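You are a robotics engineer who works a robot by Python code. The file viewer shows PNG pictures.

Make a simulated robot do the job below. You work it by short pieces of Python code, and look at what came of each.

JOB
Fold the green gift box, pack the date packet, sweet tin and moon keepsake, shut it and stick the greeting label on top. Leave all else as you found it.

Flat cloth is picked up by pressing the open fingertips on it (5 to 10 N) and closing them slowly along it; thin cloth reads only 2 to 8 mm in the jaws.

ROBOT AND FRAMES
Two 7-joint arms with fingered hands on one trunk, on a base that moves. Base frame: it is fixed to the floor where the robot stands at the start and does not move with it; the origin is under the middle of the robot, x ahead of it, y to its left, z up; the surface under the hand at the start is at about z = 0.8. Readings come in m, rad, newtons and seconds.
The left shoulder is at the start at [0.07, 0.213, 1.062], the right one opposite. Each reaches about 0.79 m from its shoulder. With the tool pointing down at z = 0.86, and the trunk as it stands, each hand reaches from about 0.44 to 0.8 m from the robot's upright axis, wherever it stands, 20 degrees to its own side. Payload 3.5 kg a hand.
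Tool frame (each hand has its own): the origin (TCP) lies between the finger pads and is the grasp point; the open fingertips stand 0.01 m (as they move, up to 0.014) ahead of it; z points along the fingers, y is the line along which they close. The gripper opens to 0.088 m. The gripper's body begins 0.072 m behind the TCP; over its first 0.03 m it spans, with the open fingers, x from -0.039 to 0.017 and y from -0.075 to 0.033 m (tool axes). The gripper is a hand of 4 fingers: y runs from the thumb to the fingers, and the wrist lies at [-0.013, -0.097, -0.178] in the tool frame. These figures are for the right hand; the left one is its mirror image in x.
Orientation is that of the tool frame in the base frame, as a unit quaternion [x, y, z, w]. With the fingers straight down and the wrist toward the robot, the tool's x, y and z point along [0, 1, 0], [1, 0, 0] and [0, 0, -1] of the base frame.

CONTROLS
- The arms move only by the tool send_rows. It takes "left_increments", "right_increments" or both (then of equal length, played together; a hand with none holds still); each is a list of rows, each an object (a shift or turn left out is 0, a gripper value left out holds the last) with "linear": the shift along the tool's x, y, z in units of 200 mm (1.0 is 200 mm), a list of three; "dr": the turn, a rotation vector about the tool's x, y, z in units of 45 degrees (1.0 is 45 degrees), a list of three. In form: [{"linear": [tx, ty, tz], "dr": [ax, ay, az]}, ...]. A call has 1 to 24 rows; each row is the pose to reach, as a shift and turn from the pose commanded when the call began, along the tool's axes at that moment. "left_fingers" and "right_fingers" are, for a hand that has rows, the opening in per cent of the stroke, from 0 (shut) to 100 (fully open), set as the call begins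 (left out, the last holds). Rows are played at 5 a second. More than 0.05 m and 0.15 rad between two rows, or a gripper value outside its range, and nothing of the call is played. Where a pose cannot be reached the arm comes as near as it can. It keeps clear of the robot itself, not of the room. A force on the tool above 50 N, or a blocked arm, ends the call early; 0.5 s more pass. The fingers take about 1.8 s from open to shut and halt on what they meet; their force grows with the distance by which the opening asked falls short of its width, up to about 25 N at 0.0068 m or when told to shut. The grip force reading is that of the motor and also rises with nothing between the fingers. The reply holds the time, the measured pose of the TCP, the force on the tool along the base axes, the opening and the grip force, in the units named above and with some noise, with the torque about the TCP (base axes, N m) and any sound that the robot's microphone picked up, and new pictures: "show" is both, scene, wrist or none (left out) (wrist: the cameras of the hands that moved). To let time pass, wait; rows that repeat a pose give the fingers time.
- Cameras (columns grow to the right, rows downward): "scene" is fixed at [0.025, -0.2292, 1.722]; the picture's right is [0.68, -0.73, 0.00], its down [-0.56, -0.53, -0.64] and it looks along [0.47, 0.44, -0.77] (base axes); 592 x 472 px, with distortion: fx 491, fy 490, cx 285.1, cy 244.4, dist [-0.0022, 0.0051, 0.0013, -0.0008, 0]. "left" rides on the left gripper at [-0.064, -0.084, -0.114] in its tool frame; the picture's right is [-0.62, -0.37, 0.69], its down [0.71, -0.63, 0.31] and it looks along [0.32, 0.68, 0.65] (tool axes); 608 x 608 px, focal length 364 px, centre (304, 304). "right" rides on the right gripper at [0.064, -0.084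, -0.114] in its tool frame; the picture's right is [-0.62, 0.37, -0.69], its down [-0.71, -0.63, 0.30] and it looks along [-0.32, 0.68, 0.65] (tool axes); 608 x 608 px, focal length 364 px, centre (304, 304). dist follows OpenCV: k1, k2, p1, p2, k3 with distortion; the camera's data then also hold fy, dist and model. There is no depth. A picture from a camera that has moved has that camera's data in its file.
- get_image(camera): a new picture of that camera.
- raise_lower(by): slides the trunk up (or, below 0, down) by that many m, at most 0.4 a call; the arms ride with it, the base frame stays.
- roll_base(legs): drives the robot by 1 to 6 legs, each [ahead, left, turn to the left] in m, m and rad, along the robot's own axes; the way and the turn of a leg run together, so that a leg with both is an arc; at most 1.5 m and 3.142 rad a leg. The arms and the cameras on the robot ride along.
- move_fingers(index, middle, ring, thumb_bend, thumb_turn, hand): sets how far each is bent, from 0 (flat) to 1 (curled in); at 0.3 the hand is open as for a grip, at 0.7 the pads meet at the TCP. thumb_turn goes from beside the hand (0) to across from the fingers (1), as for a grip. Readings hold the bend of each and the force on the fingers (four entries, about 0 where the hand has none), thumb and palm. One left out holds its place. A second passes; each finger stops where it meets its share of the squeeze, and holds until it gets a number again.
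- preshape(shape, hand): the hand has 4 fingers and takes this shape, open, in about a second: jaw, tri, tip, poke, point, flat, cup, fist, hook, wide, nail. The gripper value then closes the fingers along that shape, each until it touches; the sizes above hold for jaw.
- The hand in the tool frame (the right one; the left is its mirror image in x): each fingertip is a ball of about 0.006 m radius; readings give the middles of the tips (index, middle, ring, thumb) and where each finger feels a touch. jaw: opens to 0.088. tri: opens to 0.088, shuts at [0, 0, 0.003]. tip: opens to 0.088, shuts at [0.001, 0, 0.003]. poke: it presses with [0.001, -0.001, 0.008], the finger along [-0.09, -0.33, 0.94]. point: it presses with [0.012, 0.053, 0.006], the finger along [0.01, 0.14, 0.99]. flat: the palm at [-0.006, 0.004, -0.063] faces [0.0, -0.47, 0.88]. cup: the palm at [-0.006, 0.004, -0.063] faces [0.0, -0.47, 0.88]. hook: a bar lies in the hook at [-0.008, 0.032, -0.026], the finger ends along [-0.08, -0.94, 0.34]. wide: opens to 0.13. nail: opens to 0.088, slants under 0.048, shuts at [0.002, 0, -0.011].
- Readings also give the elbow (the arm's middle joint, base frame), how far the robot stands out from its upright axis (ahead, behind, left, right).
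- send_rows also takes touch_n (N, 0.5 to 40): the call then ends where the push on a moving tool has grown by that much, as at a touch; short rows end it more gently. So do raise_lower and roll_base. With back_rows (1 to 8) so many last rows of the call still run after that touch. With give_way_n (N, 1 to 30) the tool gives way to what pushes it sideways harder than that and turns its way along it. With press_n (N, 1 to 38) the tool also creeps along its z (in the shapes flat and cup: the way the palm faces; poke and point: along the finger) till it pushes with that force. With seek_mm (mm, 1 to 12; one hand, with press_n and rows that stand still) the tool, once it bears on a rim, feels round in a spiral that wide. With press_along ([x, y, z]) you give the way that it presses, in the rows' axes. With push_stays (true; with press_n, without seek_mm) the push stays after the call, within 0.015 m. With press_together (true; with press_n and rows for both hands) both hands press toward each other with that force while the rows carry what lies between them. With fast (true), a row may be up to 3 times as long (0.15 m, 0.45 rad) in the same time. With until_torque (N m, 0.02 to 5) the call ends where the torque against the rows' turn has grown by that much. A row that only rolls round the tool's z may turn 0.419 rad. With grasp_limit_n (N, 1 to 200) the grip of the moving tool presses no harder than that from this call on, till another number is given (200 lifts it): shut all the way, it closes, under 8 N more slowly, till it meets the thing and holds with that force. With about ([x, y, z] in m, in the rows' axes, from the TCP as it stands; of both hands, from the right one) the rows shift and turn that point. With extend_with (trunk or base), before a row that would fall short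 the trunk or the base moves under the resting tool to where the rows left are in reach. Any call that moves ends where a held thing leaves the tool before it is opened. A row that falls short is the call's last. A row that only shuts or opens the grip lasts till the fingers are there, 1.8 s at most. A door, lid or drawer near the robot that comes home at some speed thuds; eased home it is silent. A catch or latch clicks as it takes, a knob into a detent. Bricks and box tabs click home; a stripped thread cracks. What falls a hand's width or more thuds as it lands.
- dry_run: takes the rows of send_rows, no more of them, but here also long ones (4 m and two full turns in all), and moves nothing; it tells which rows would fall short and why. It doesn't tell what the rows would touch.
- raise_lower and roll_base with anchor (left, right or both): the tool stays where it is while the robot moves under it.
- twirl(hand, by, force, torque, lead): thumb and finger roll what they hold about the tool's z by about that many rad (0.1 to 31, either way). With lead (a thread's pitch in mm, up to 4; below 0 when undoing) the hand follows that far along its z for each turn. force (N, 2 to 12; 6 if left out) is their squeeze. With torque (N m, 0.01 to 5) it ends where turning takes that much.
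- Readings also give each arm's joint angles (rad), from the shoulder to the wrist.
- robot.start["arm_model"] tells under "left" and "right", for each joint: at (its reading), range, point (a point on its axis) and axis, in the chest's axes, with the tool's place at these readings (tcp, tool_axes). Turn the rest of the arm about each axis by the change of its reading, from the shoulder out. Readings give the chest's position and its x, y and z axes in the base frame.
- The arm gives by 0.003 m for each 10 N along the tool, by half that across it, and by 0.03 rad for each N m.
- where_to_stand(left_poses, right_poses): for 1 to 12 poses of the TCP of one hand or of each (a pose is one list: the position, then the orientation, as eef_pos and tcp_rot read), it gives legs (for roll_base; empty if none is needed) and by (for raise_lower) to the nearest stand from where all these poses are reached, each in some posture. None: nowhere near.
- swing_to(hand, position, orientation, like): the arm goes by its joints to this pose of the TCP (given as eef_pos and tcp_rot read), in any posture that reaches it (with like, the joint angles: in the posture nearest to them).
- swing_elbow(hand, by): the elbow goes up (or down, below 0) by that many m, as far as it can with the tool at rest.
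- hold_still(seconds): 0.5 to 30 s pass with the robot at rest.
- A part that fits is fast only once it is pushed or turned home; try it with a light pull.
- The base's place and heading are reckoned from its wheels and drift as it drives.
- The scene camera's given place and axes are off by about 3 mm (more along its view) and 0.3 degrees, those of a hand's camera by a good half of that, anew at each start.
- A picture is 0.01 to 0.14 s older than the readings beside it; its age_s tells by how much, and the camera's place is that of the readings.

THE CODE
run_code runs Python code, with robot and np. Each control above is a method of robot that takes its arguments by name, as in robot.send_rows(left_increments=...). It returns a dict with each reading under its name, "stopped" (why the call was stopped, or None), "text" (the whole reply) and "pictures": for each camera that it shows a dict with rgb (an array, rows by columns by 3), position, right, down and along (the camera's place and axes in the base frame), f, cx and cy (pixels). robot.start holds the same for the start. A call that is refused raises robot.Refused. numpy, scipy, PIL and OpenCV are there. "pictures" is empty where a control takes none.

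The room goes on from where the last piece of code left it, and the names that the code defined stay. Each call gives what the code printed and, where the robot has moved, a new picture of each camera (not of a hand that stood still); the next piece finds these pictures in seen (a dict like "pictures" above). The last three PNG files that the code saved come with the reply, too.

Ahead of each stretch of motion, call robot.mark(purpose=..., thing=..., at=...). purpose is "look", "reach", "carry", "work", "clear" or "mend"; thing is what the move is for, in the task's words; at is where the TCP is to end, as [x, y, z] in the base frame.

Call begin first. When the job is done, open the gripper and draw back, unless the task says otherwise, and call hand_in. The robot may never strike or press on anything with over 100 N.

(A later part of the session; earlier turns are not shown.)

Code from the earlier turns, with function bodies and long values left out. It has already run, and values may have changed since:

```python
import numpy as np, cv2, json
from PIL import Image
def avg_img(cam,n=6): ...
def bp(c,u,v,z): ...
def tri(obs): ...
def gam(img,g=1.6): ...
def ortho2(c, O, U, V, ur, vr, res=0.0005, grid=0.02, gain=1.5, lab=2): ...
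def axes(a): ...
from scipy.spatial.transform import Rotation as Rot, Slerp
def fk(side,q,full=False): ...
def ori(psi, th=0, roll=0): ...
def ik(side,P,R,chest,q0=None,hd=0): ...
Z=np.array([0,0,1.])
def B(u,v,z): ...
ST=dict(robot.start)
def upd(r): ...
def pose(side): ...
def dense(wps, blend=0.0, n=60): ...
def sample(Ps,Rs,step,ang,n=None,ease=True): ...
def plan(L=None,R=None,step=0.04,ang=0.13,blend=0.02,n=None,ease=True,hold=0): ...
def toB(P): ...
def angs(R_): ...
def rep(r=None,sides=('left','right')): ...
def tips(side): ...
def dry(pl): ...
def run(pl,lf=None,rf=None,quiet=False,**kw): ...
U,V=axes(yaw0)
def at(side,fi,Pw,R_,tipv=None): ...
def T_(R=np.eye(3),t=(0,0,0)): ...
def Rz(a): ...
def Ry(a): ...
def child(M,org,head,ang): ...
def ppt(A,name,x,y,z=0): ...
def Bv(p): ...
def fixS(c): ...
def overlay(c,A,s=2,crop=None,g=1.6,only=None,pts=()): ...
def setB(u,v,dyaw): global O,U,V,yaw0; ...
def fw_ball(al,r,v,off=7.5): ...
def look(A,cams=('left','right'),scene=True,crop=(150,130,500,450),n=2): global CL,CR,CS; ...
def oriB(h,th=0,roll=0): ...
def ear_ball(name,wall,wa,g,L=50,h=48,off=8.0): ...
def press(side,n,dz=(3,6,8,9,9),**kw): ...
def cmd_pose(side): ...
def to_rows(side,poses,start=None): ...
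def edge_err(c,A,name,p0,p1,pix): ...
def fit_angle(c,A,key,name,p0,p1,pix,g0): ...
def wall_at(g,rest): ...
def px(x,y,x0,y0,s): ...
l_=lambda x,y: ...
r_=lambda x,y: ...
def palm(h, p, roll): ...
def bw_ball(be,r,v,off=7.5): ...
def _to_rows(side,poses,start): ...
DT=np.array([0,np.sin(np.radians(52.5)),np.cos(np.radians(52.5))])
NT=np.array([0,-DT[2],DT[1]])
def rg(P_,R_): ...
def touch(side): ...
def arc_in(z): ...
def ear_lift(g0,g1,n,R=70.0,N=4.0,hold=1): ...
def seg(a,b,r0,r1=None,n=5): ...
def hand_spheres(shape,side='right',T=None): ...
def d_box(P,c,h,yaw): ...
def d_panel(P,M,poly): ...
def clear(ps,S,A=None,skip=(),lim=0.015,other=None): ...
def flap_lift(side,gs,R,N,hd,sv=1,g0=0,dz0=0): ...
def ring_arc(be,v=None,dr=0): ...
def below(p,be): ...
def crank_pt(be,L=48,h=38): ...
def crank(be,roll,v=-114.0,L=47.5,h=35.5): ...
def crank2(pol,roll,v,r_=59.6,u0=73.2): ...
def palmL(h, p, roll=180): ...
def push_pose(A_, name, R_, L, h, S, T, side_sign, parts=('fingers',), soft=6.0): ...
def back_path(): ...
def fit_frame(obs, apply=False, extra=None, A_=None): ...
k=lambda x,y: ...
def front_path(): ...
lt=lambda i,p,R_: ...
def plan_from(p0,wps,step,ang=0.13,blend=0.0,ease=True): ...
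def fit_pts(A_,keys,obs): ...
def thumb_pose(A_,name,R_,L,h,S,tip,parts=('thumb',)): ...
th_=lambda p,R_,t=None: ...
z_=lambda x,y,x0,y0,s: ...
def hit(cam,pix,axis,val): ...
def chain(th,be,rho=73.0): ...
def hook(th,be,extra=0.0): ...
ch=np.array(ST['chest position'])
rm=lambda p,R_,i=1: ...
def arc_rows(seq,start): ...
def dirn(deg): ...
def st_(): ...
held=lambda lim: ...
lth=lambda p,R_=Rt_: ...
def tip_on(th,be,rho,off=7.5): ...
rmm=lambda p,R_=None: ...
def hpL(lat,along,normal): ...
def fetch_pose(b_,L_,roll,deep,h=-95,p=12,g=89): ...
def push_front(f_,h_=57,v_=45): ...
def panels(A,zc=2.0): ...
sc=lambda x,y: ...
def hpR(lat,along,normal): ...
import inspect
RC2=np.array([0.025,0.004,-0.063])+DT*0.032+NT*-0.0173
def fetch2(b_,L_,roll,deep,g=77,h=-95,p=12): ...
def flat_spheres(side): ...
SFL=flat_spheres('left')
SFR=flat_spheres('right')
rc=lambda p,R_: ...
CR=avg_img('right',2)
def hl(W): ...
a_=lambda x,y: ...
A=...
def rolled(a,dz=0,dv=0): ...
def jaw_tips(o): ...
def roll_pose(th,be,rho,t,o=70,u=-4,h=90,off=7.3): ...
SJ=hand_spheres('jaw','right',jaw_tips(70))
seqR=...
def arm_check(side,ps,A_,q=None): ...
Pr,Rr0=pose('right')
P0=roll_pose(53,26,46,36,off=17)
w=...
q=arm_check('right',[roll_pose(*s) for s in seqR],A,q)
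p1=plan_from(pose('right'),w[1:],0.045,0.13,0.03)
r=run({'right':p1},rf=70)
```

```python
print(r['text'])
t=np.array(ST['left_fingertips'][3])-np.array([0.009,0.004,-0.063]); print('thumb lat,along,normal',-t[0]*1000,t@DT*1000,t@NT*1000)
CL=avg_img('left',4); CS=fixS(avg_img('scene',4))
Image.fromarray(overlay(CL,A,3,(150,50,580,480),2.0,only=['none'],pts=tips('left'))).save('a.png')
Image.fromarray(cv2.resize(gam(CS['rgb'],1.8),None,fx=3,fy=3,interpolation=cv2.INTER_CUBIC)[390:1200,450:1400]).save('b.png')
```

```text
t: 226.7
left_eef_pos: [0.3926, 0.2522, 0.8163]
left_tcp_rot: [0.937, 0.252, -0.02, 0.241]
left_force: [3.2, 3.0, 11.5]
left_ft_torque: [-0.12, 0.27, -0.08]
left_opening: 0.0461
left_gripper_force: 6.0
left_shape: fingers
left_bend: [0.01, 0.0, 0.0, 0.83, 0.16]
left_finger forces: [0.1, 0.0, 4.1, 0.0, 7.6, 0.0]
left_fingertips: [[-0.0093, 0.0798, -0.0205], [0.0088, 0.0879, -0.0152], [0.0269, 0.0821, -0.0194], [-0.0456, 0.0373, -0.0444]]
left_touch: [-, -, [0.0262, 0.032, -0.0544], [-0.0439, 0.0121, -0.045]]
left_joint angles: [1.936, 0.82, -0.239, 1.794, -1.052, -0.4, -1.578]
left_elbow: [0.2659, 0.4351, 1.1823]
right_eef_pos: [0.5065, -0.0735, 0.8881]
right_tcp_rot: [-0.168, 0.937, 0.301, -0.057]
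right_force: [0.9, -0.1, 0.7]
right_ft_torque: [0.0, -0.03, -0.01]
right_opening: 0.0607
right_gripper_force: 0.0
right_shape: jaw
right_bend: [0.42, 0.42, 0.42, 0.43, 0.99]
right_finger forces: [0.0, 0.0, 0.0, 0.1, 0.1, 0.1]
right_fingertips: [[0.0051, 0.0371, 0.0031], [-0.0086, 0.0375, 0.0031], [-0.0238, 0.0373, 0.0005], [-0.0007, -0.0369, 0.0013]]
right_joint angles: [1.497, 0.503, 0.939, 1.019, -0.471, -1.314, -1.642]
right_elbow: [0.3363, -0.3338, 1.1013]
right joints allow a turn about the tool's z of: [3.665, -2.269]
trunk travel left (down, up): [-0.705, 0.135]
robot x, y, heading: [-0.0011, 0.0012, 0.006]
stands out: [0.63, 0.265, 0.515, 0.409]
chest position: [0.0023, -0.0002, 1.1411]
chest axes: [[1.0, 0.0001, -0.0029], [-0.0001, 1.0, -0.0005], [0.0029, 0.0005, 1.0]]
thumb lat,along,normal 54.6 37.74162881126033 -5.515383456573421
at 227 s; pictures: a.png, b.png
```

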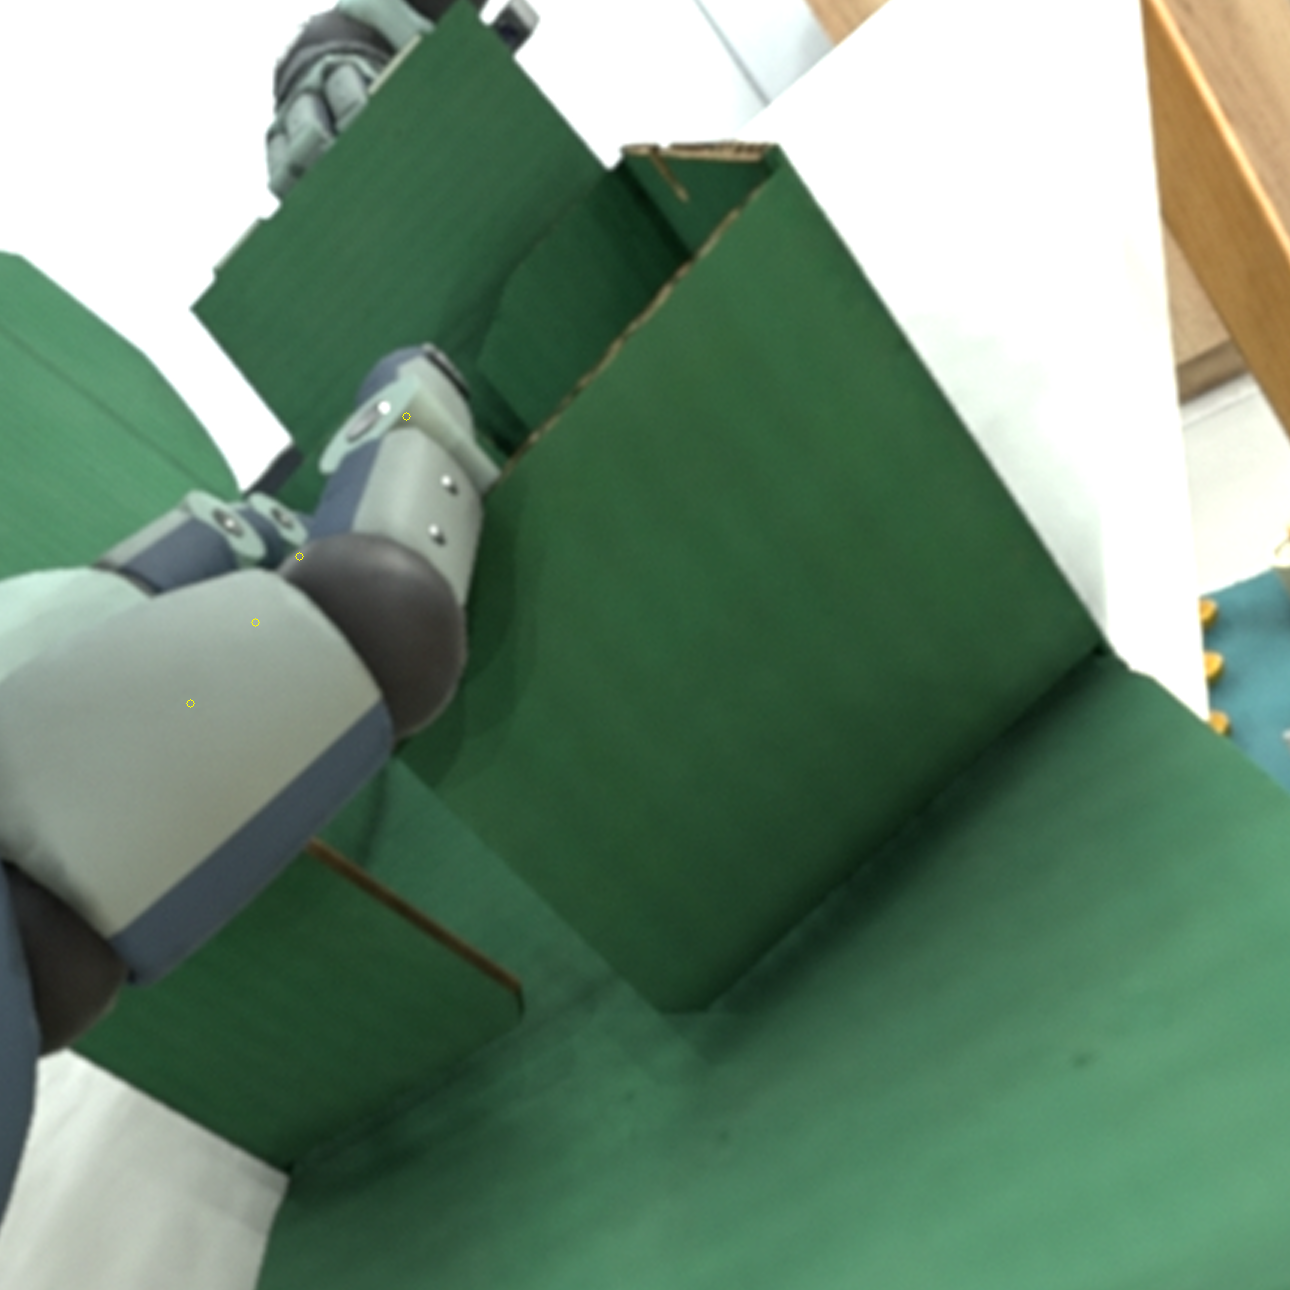

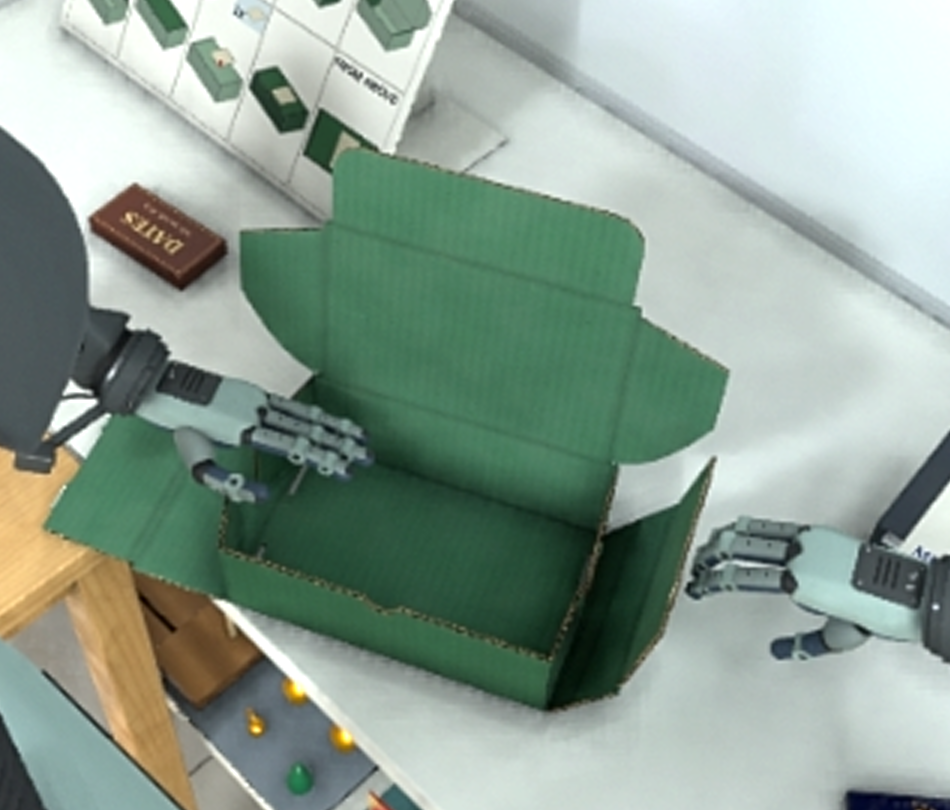

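```python
a_=lambda x,y:z_(x,y,150,50,3)
obs=[(CL,a_(290,1172),(75,116,2.5)),(CL,a_(1103,650),(-75,116,2.5)),(CL,a_(190,308),ppt(A,'ir',71,68)),(CS,sc(715,457),ppt(A,'ir',71,68)),(CS,sc(45,528),ppt(A,'il',71,68)),(CS,sc(549,708),(-75.5,-117,1)),(CR,k(167,487),(-75,-118.5,1)),(CR,k(440,282),ppt(A,'ir',71,-68))]
fit_frame(obs,apply=True)
A=fit_pts(A,['f','efl'],[(CL,a_(705,1010),'efl',(65,2.5,-1)),(CL,a_(660,1012),'efl',(69.5,6,-1)),(CL,a_(780,147),'f',(72.5,-114.5,-1)),(CS,sc(551,660),'f',(72.5,114.5,0)),(CS,sc(220,548),'f',(72.5,-114.5,0))])
A=fit_pts(A,['b','ebl','lid'],[(CL,a_(522,1018),'ebl',(65,-2.5,-1)),(CL,a_(520,990),'ebl',(69.5,-6,0)),(CS,sc(240,230),'dl',(64,-116,0)),(CS,sc(729,371),'dr',(64,116,0)),(CS,sc(616,463),'b',(72.5,-114.5,0))])
print(touch('left'),np.round(toB(pose('right')[0]),1))
look(A,('left',))
```

```text
du,dv,dyaw [-0.24 -2.78  1.84] res mm [[-0.4, -0.1], [1.3, -1.4], [-0.0, 1.3], [-0.2, -0.5], [1.5, -0.9], [-2.3, 0.8], [-1.7, 1.3], [-1.4, 1.7]]
O [0.4329 0.1337 0.8   ] yaw 22.146374534945664
{'f': np.float64(88.5), 'efl': np.float64(68.6)} [[1.7, -2.1], [1.9, -1.3], [0.6, -2.3], [-0.8, -1.7], [2.0, -0.4]]
{'b': np.float64(82.3), 'ebl': np.float64(76.4), 'lid': np.float64(1.1)} [[-0.4, 0.3], [0.2, -0.3], [1.8, 2.0], [-0.8, -0.8], [1.4, 0.7]]
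[None, None, [43.4, 124.3, 74.3], [-29.5, 130.6, 68.4]] [ -10.  -219.6   88.1]
at 227 s; pictures: a.png, b.png
```

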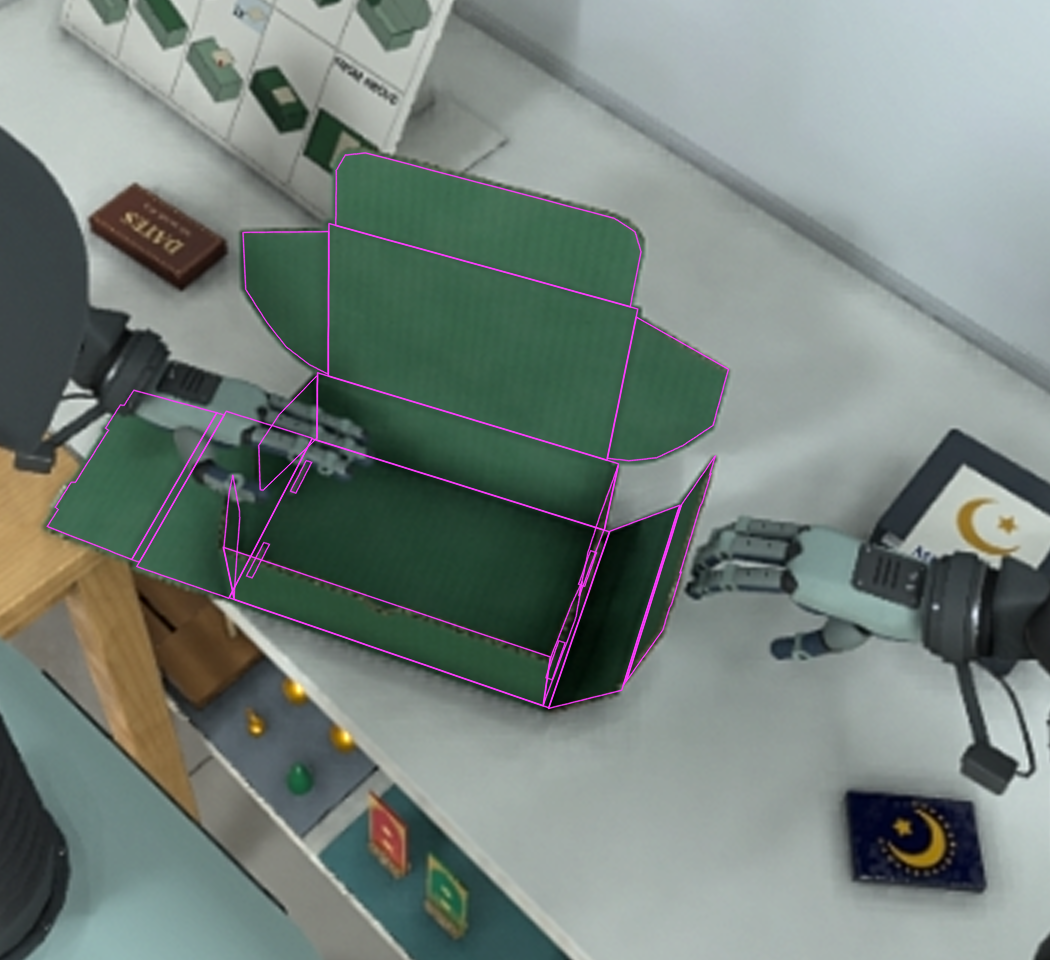

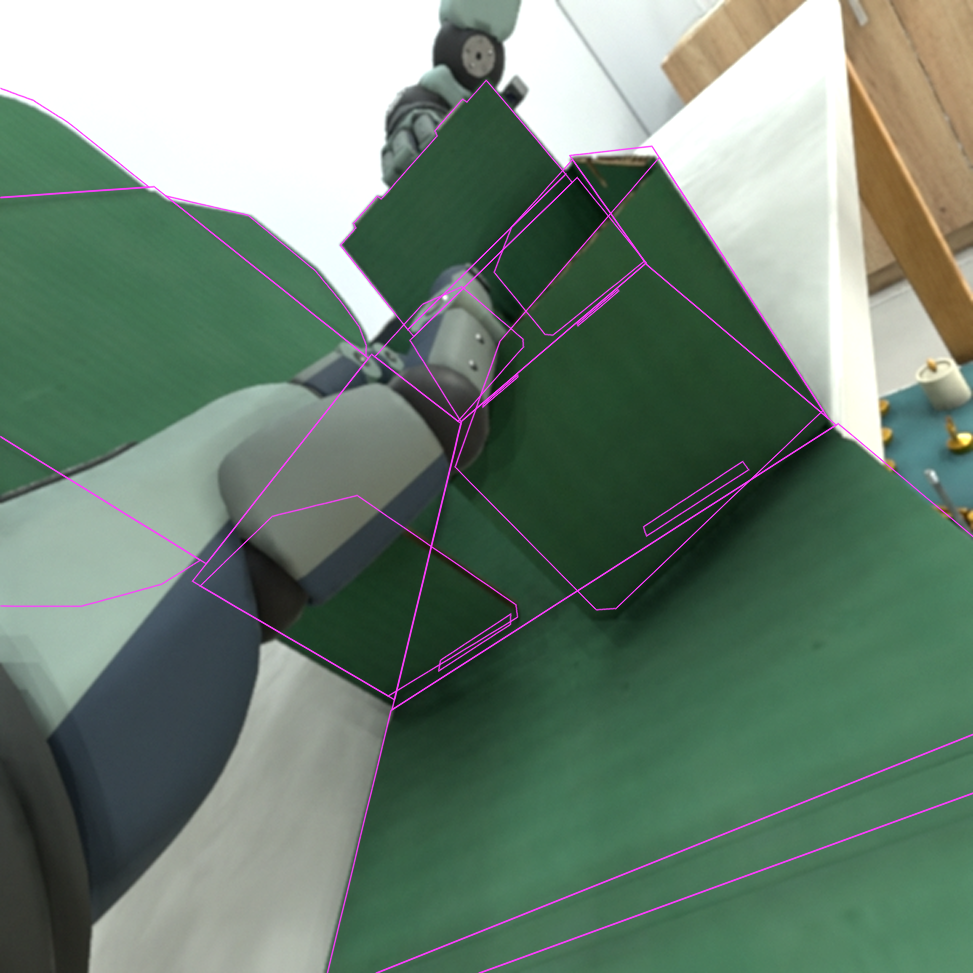

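```python
Pc,Rc=cmd_pose('left'); pv=B(*touch('left')[3])
def rollT(a,du=0,dz=0):
    Rm=Rot.from_rotvec(V*np.radians(a)).as_matrix(); return (pv+Rm@(Pc-pv)+U*du/1000+Z*dz/1000,Rm@Rc)
Lg=rollT(2.5,-1.5); print('ring goes',np.round(toB(Lg[0]+Lg[1]@RC2)-toB(Pc+Rc@RC2),1))
wr=[roll_pose(*s) for s in seqR[:5]]
pr=plan_from(pose('right'),wr,0.013,0.1,0.005)
pl={'right':pr,'left':[rollT(2.5*min(1,(i+1)/3),-1.5*min(1,(i+1)/3)) for i in range(len(pr))]}
robot.mark(purpose='work',thing='green gift box right side wall',at=pr[-1][0].tolist())
r=run(pl); print(touch('left'),ST['left_fingertips'][3]); st_()
A.update(sr=92,tr=30,ir=30); look(A,('left','right'))
```

```text
ring goes [-1.2 -0.  -3.2]
t=229.0 stopped: None
   | left joints allow a turn about the tool's z of: [2.269, -5.061]
   | right joints allow a turn about the tool's z of: [3.316, -2.443]
  right B [  -3.8 -111.3  101.7] ang [112.1  17.5  -0.5] F [1.0, -0.5, 1.7] open 0.0604 ff [1.3, 0.8, 0.0, 0.1, 0.1, 0.0] q [ 1.87  0.26  0.68  1.39 -0.28 -0.86 -1.65]
  left B [  3.7 125.5  16. ] ang [-62.2  25.7 -11.1] F [1.0, 1.8, 13.1] open 0.0462 ff [0.0, 0.0, 6.9, 0.1, 7.2, 0.0] q [ 1.94  0.82 -0.24  1.79 -1.04 -0.42 -1.54]
[None, None, [42.8, 125.1, 73.0], [-33.2, 132.1, 70.7]] [-0.046, 0.0368, -0.0451]
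   tip [  4.8 -74.6 110.1] [[-11.3, -70.9, 105.7], [2.3, -72.6, 102.2], None] F(u,v,z) [ 0.7 -0.8  1.7]
at 229 s; pictures: scene, right, left, a.png, b.png, c.png
```

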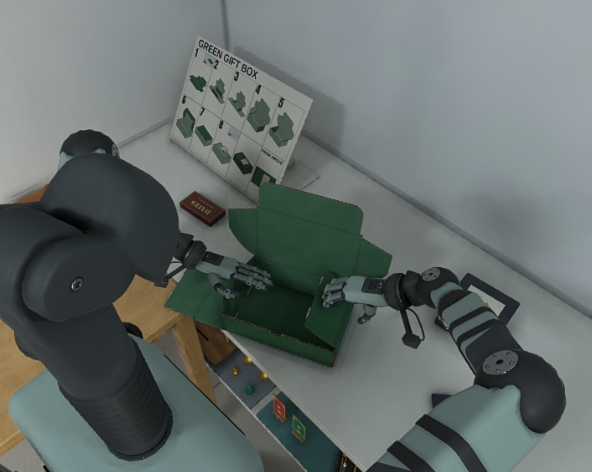

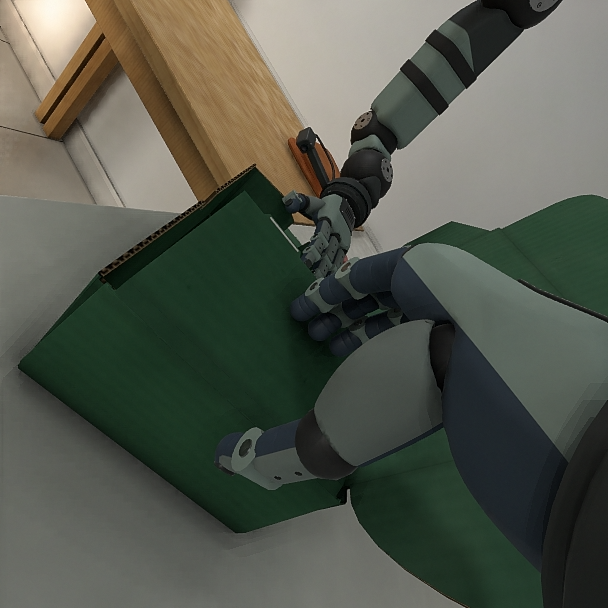

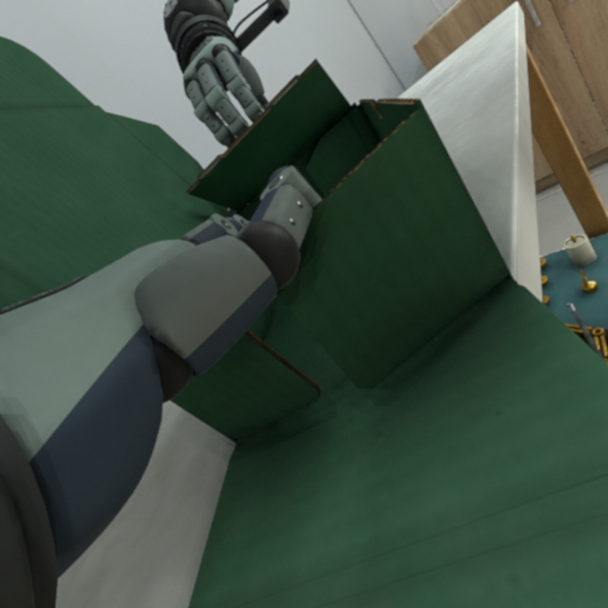

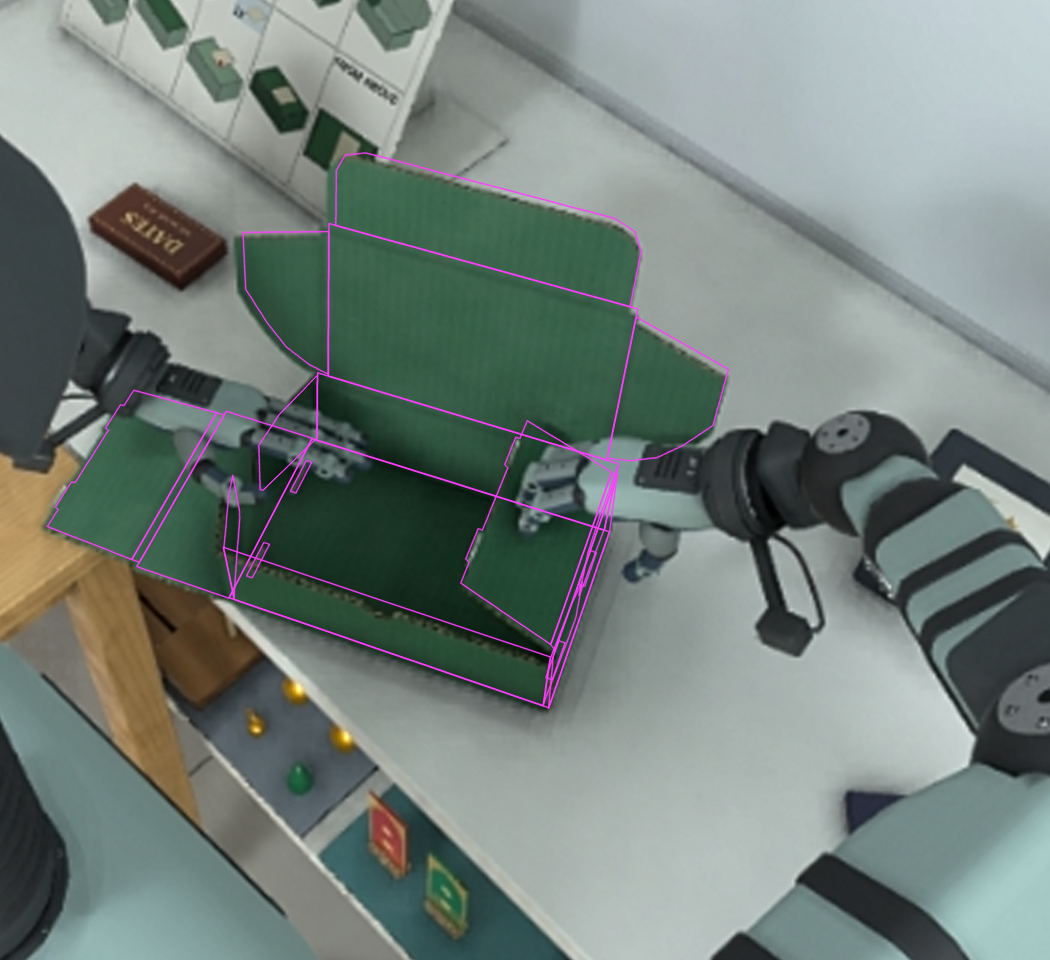

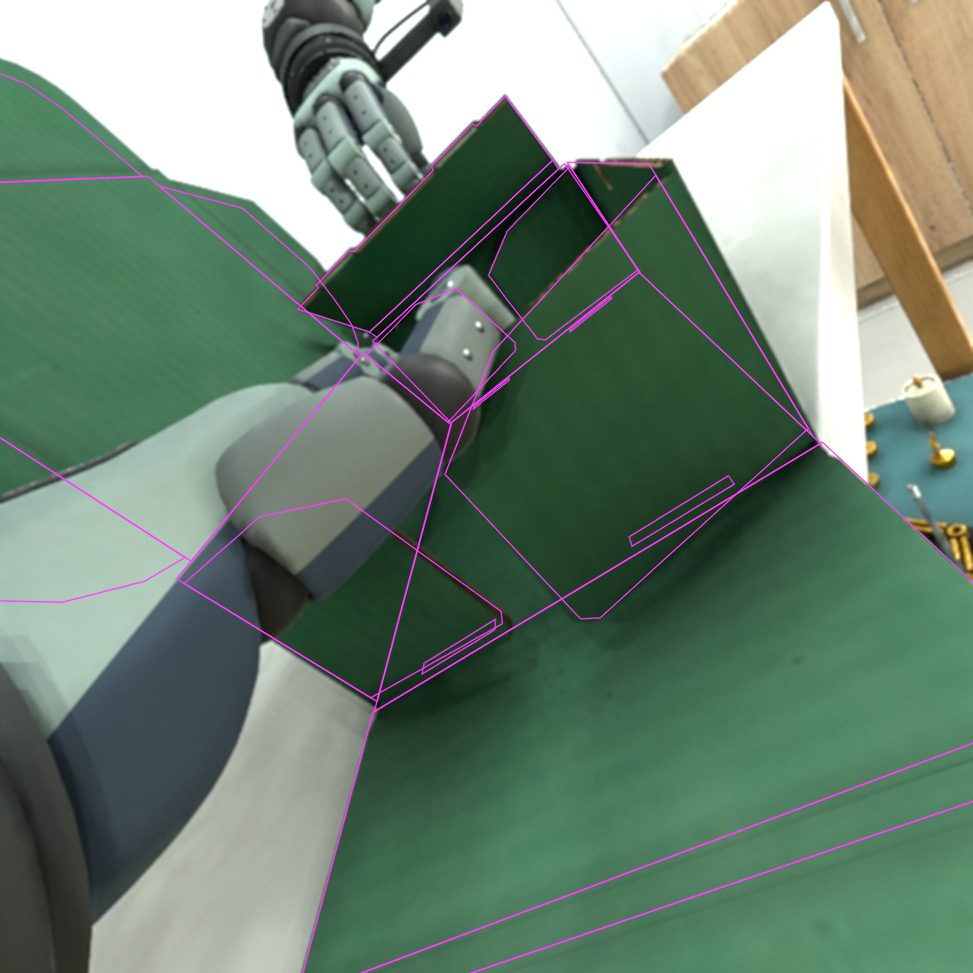

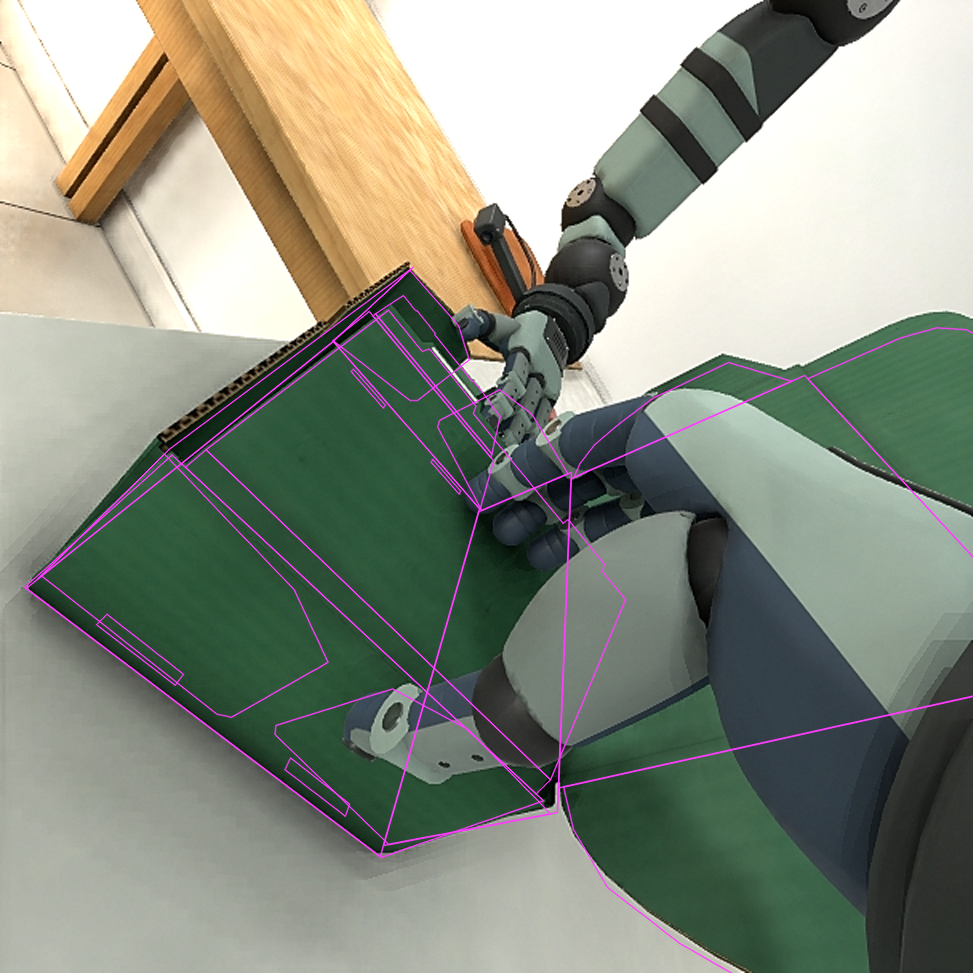

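```python
wr=[roll_pose(*s) for s in [(92,80,45,12),(92,100,44,8),(92,120,44,4),(91,135,44,2),(91,145,44,0)]]
pr=plan_from(pose('right'),wr,0.011,0.1,0.005)
robot.mark(purpose='work',thing='green gift box right side wall',at=pr[-1][0].tolist())
r=run({'right':pr}); rep(None,('left',)); print(touch('left'),ST['left_fingertips'][3]); st_()
A.update(sr=91,tr=72,ir=72); look(A,('left','right'))
```

```text
t=231.0 stopped: None
   | right joints allow a turn about the tool's z of: [2.618, -1.571]
  right B [  -3.5 -115.6   49.2] ang [112.3   0.2   0.2] F [-1.2, 1.2, 3.2] open 0.0607 ff [0.9, 1.9, 0.1, 0.0, 0.0, 0.1] q [ 1.93  0.05  0.54  1.4  -0.15 -0.72 -1.67]
  left B [  3.4 125.7  15.6] ang [-62.2  25.8 -11. ] F [0.6, 2.3, 12.5] open 0.0462 ff [0.0, 0.1, 6.7, 0.0, 6.4, 0.1] q [ 1.94  0.82 -0.24  1.79 -1.04 -0.42 -1.55]
[None, None, [42.1, 125.1, 72.7], [-32.7, 133.7, 69.2]] [-0.0462, 0.0369, -0.0437]
   tip [  5.  -78.1  46.2] [[-9.2, -82.7, 42.7], [5.1, -82.8, 42.9], None] F(u,v,z) [-0.7  1.6  3.2]
at 231 s; pictures: scene, right, a.png, b.png, c.png
```

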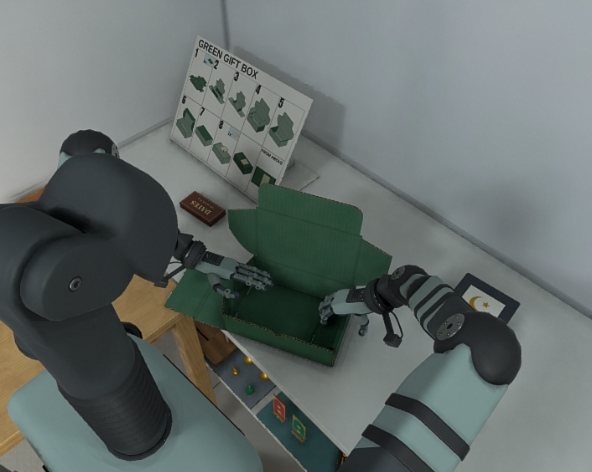

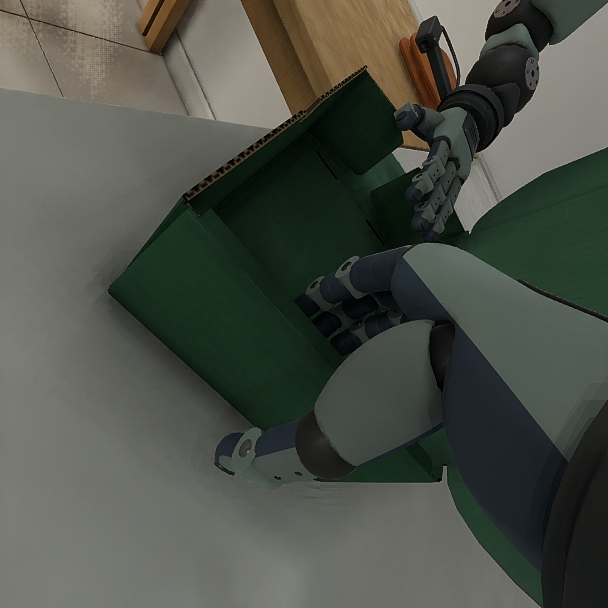

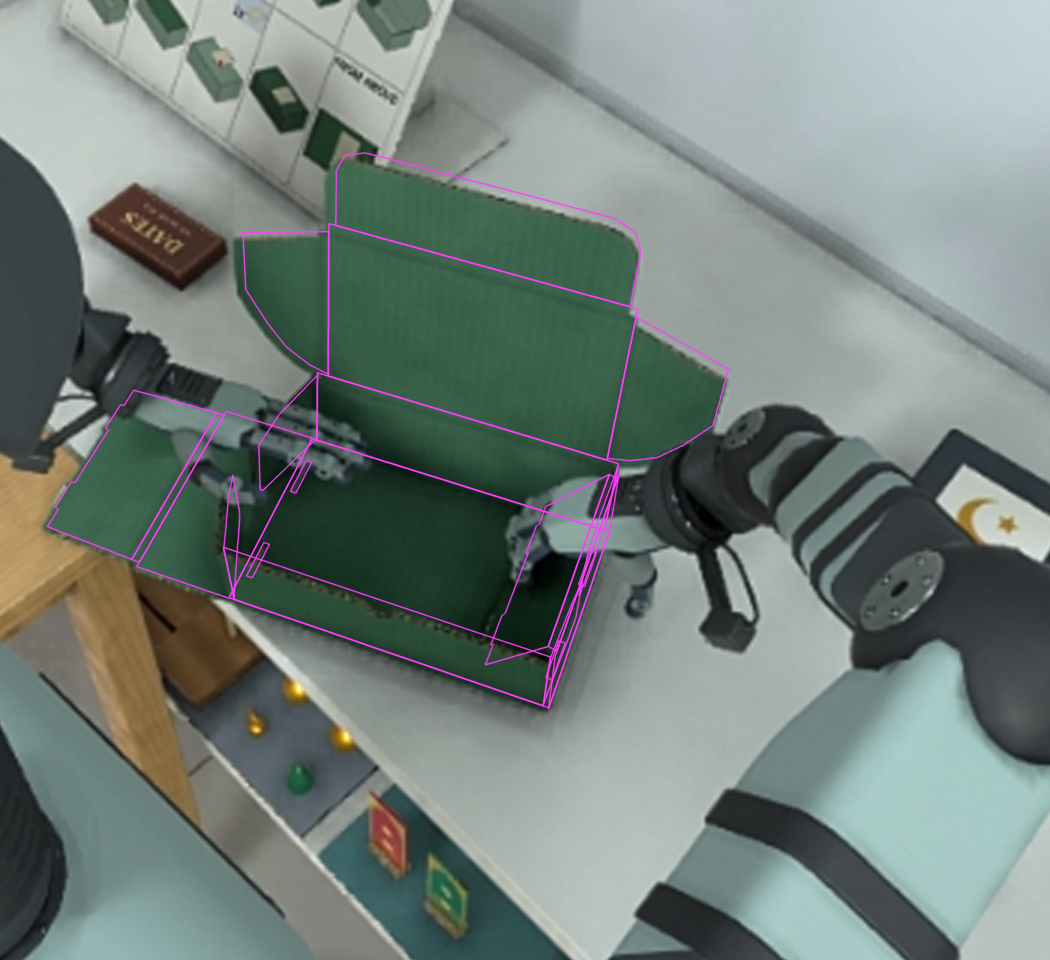

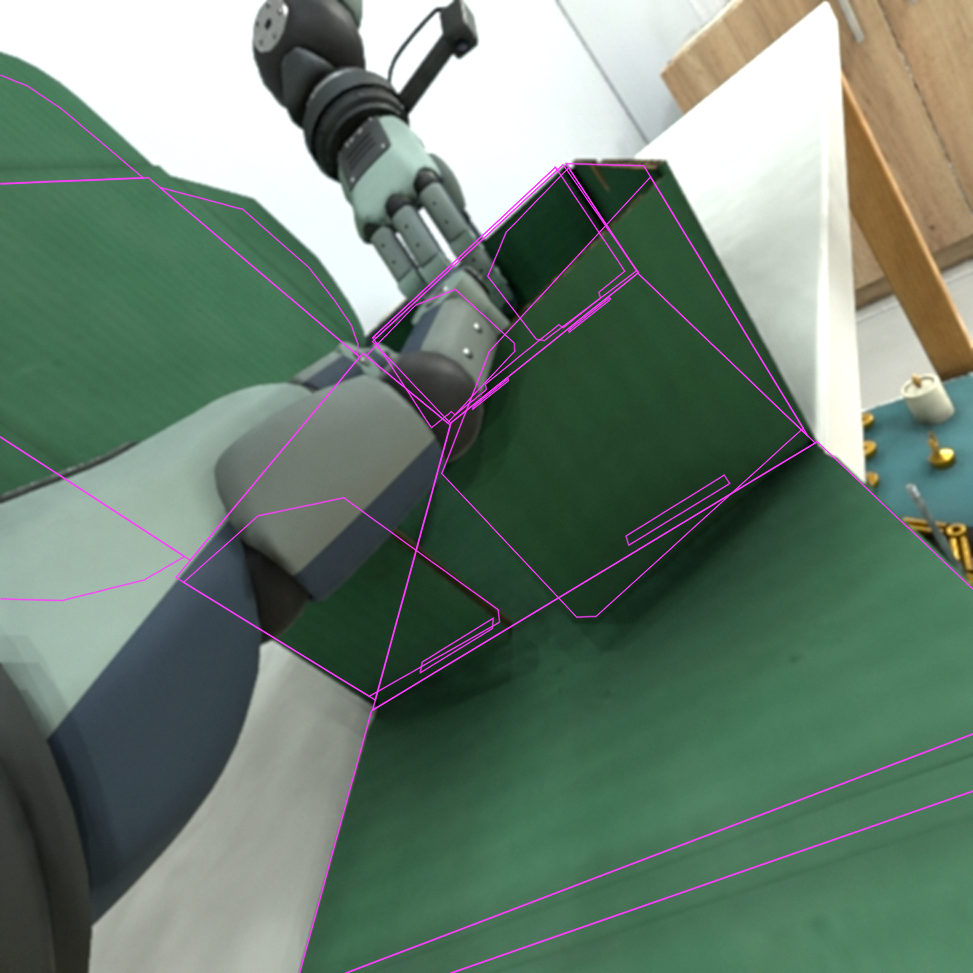

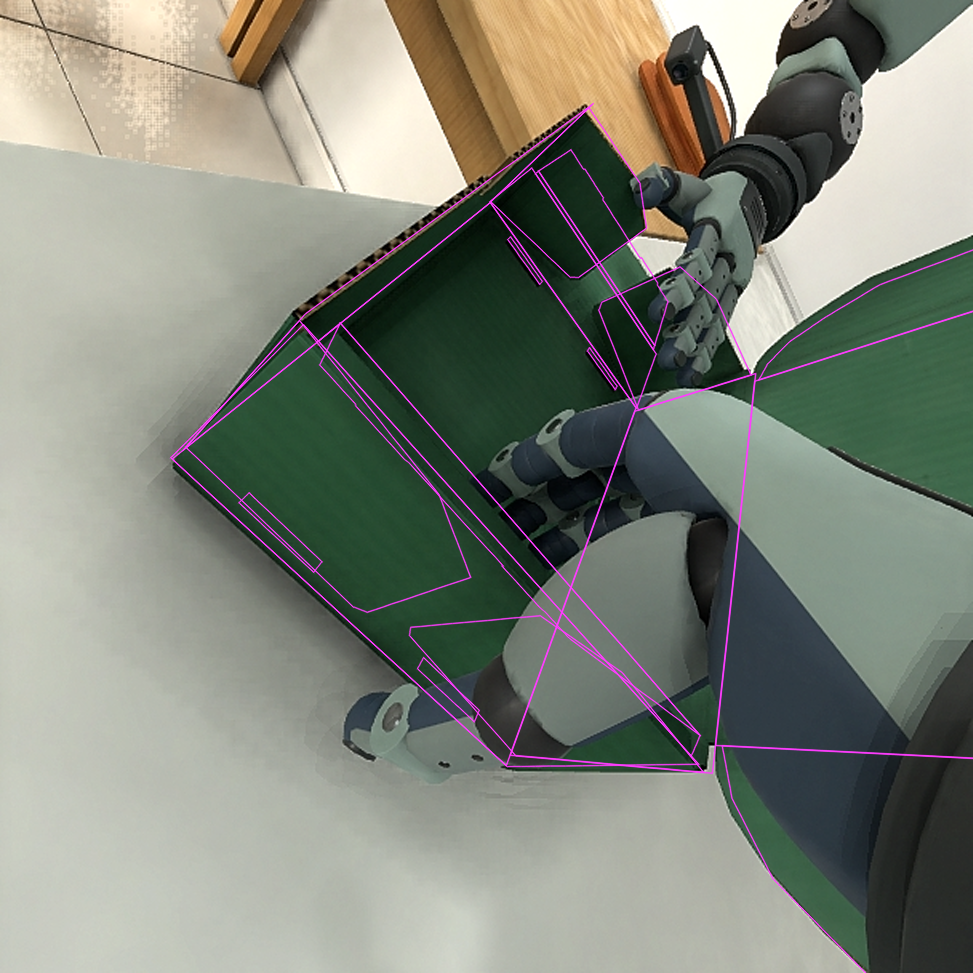

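```python
Rj=oriB(90,0,0)
pr=[(B(-4,-115.4,z),Rj) for z in (46,43,40,37,35,34,34,34,34,34,34)]
robot.mark(purpose='work',thing='green gift box right side wall',at=pr[-1][0].tolist())
r=run({'right':pr},rf=0); rep(None,('left',)); print(touch('left'),touch('right'),ST['right_fingertips'],ST['right_gripper_force']); st_()
A.update(sr=90,tr=90,ir=90); look(A,('left','right'))
```

```text
t=233.6 stopped: None
   | right joints allow a turn about the tool's z of: [2.618, -1.396]
  right B [  -6.3 -115.9   35.2] ang [112.1  -0.2   0.2] F [-0.8, 1.2, 2.3] open 0.0438 ff [0.9, 0.3, 0.5, 0.0, 0.0, 0.1] q [ 1.9   0.04  0.53  1.39 -0.15 -0.7  -1.68]
  left B [  3.4 124.1  14.8] ang [-62.1  25.7 -11.1] F [0.5, 2.4, 12.0] open 0.0457 ff [0.0, 0.0, 5.8, 0.0, 7.8, 0.0] q [ 1.94  0.82 -0.24  1.79 -1.04 -0.42 -1.54]
[None, None, [42.5, 123.9, 72.0], [-32.6, 131.2, 70.1]] [[-11.2, -82.8, 29.5], [2.7, -83.4, 28.8], [16.1, -84.6, 32.5], None] [[0.005, 0.0372, 0.0033], [-0.0094, 0.0379, 0.0033], [-0.0234, 0.0345, 0.0001], [-0.0008, -0.0173, 0.0016]] 0.2
   tip [  3.1 -78.1  31.7] [[-11.2, -82.8, 29.5], [2.7, -83.4, 28.8], [16.1, -84.6, 32.5]] F(u,v,z) [-0.3  1.4  2.3]
at 235 s; pictures: scene, right, a.png, b.png, c.png
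```

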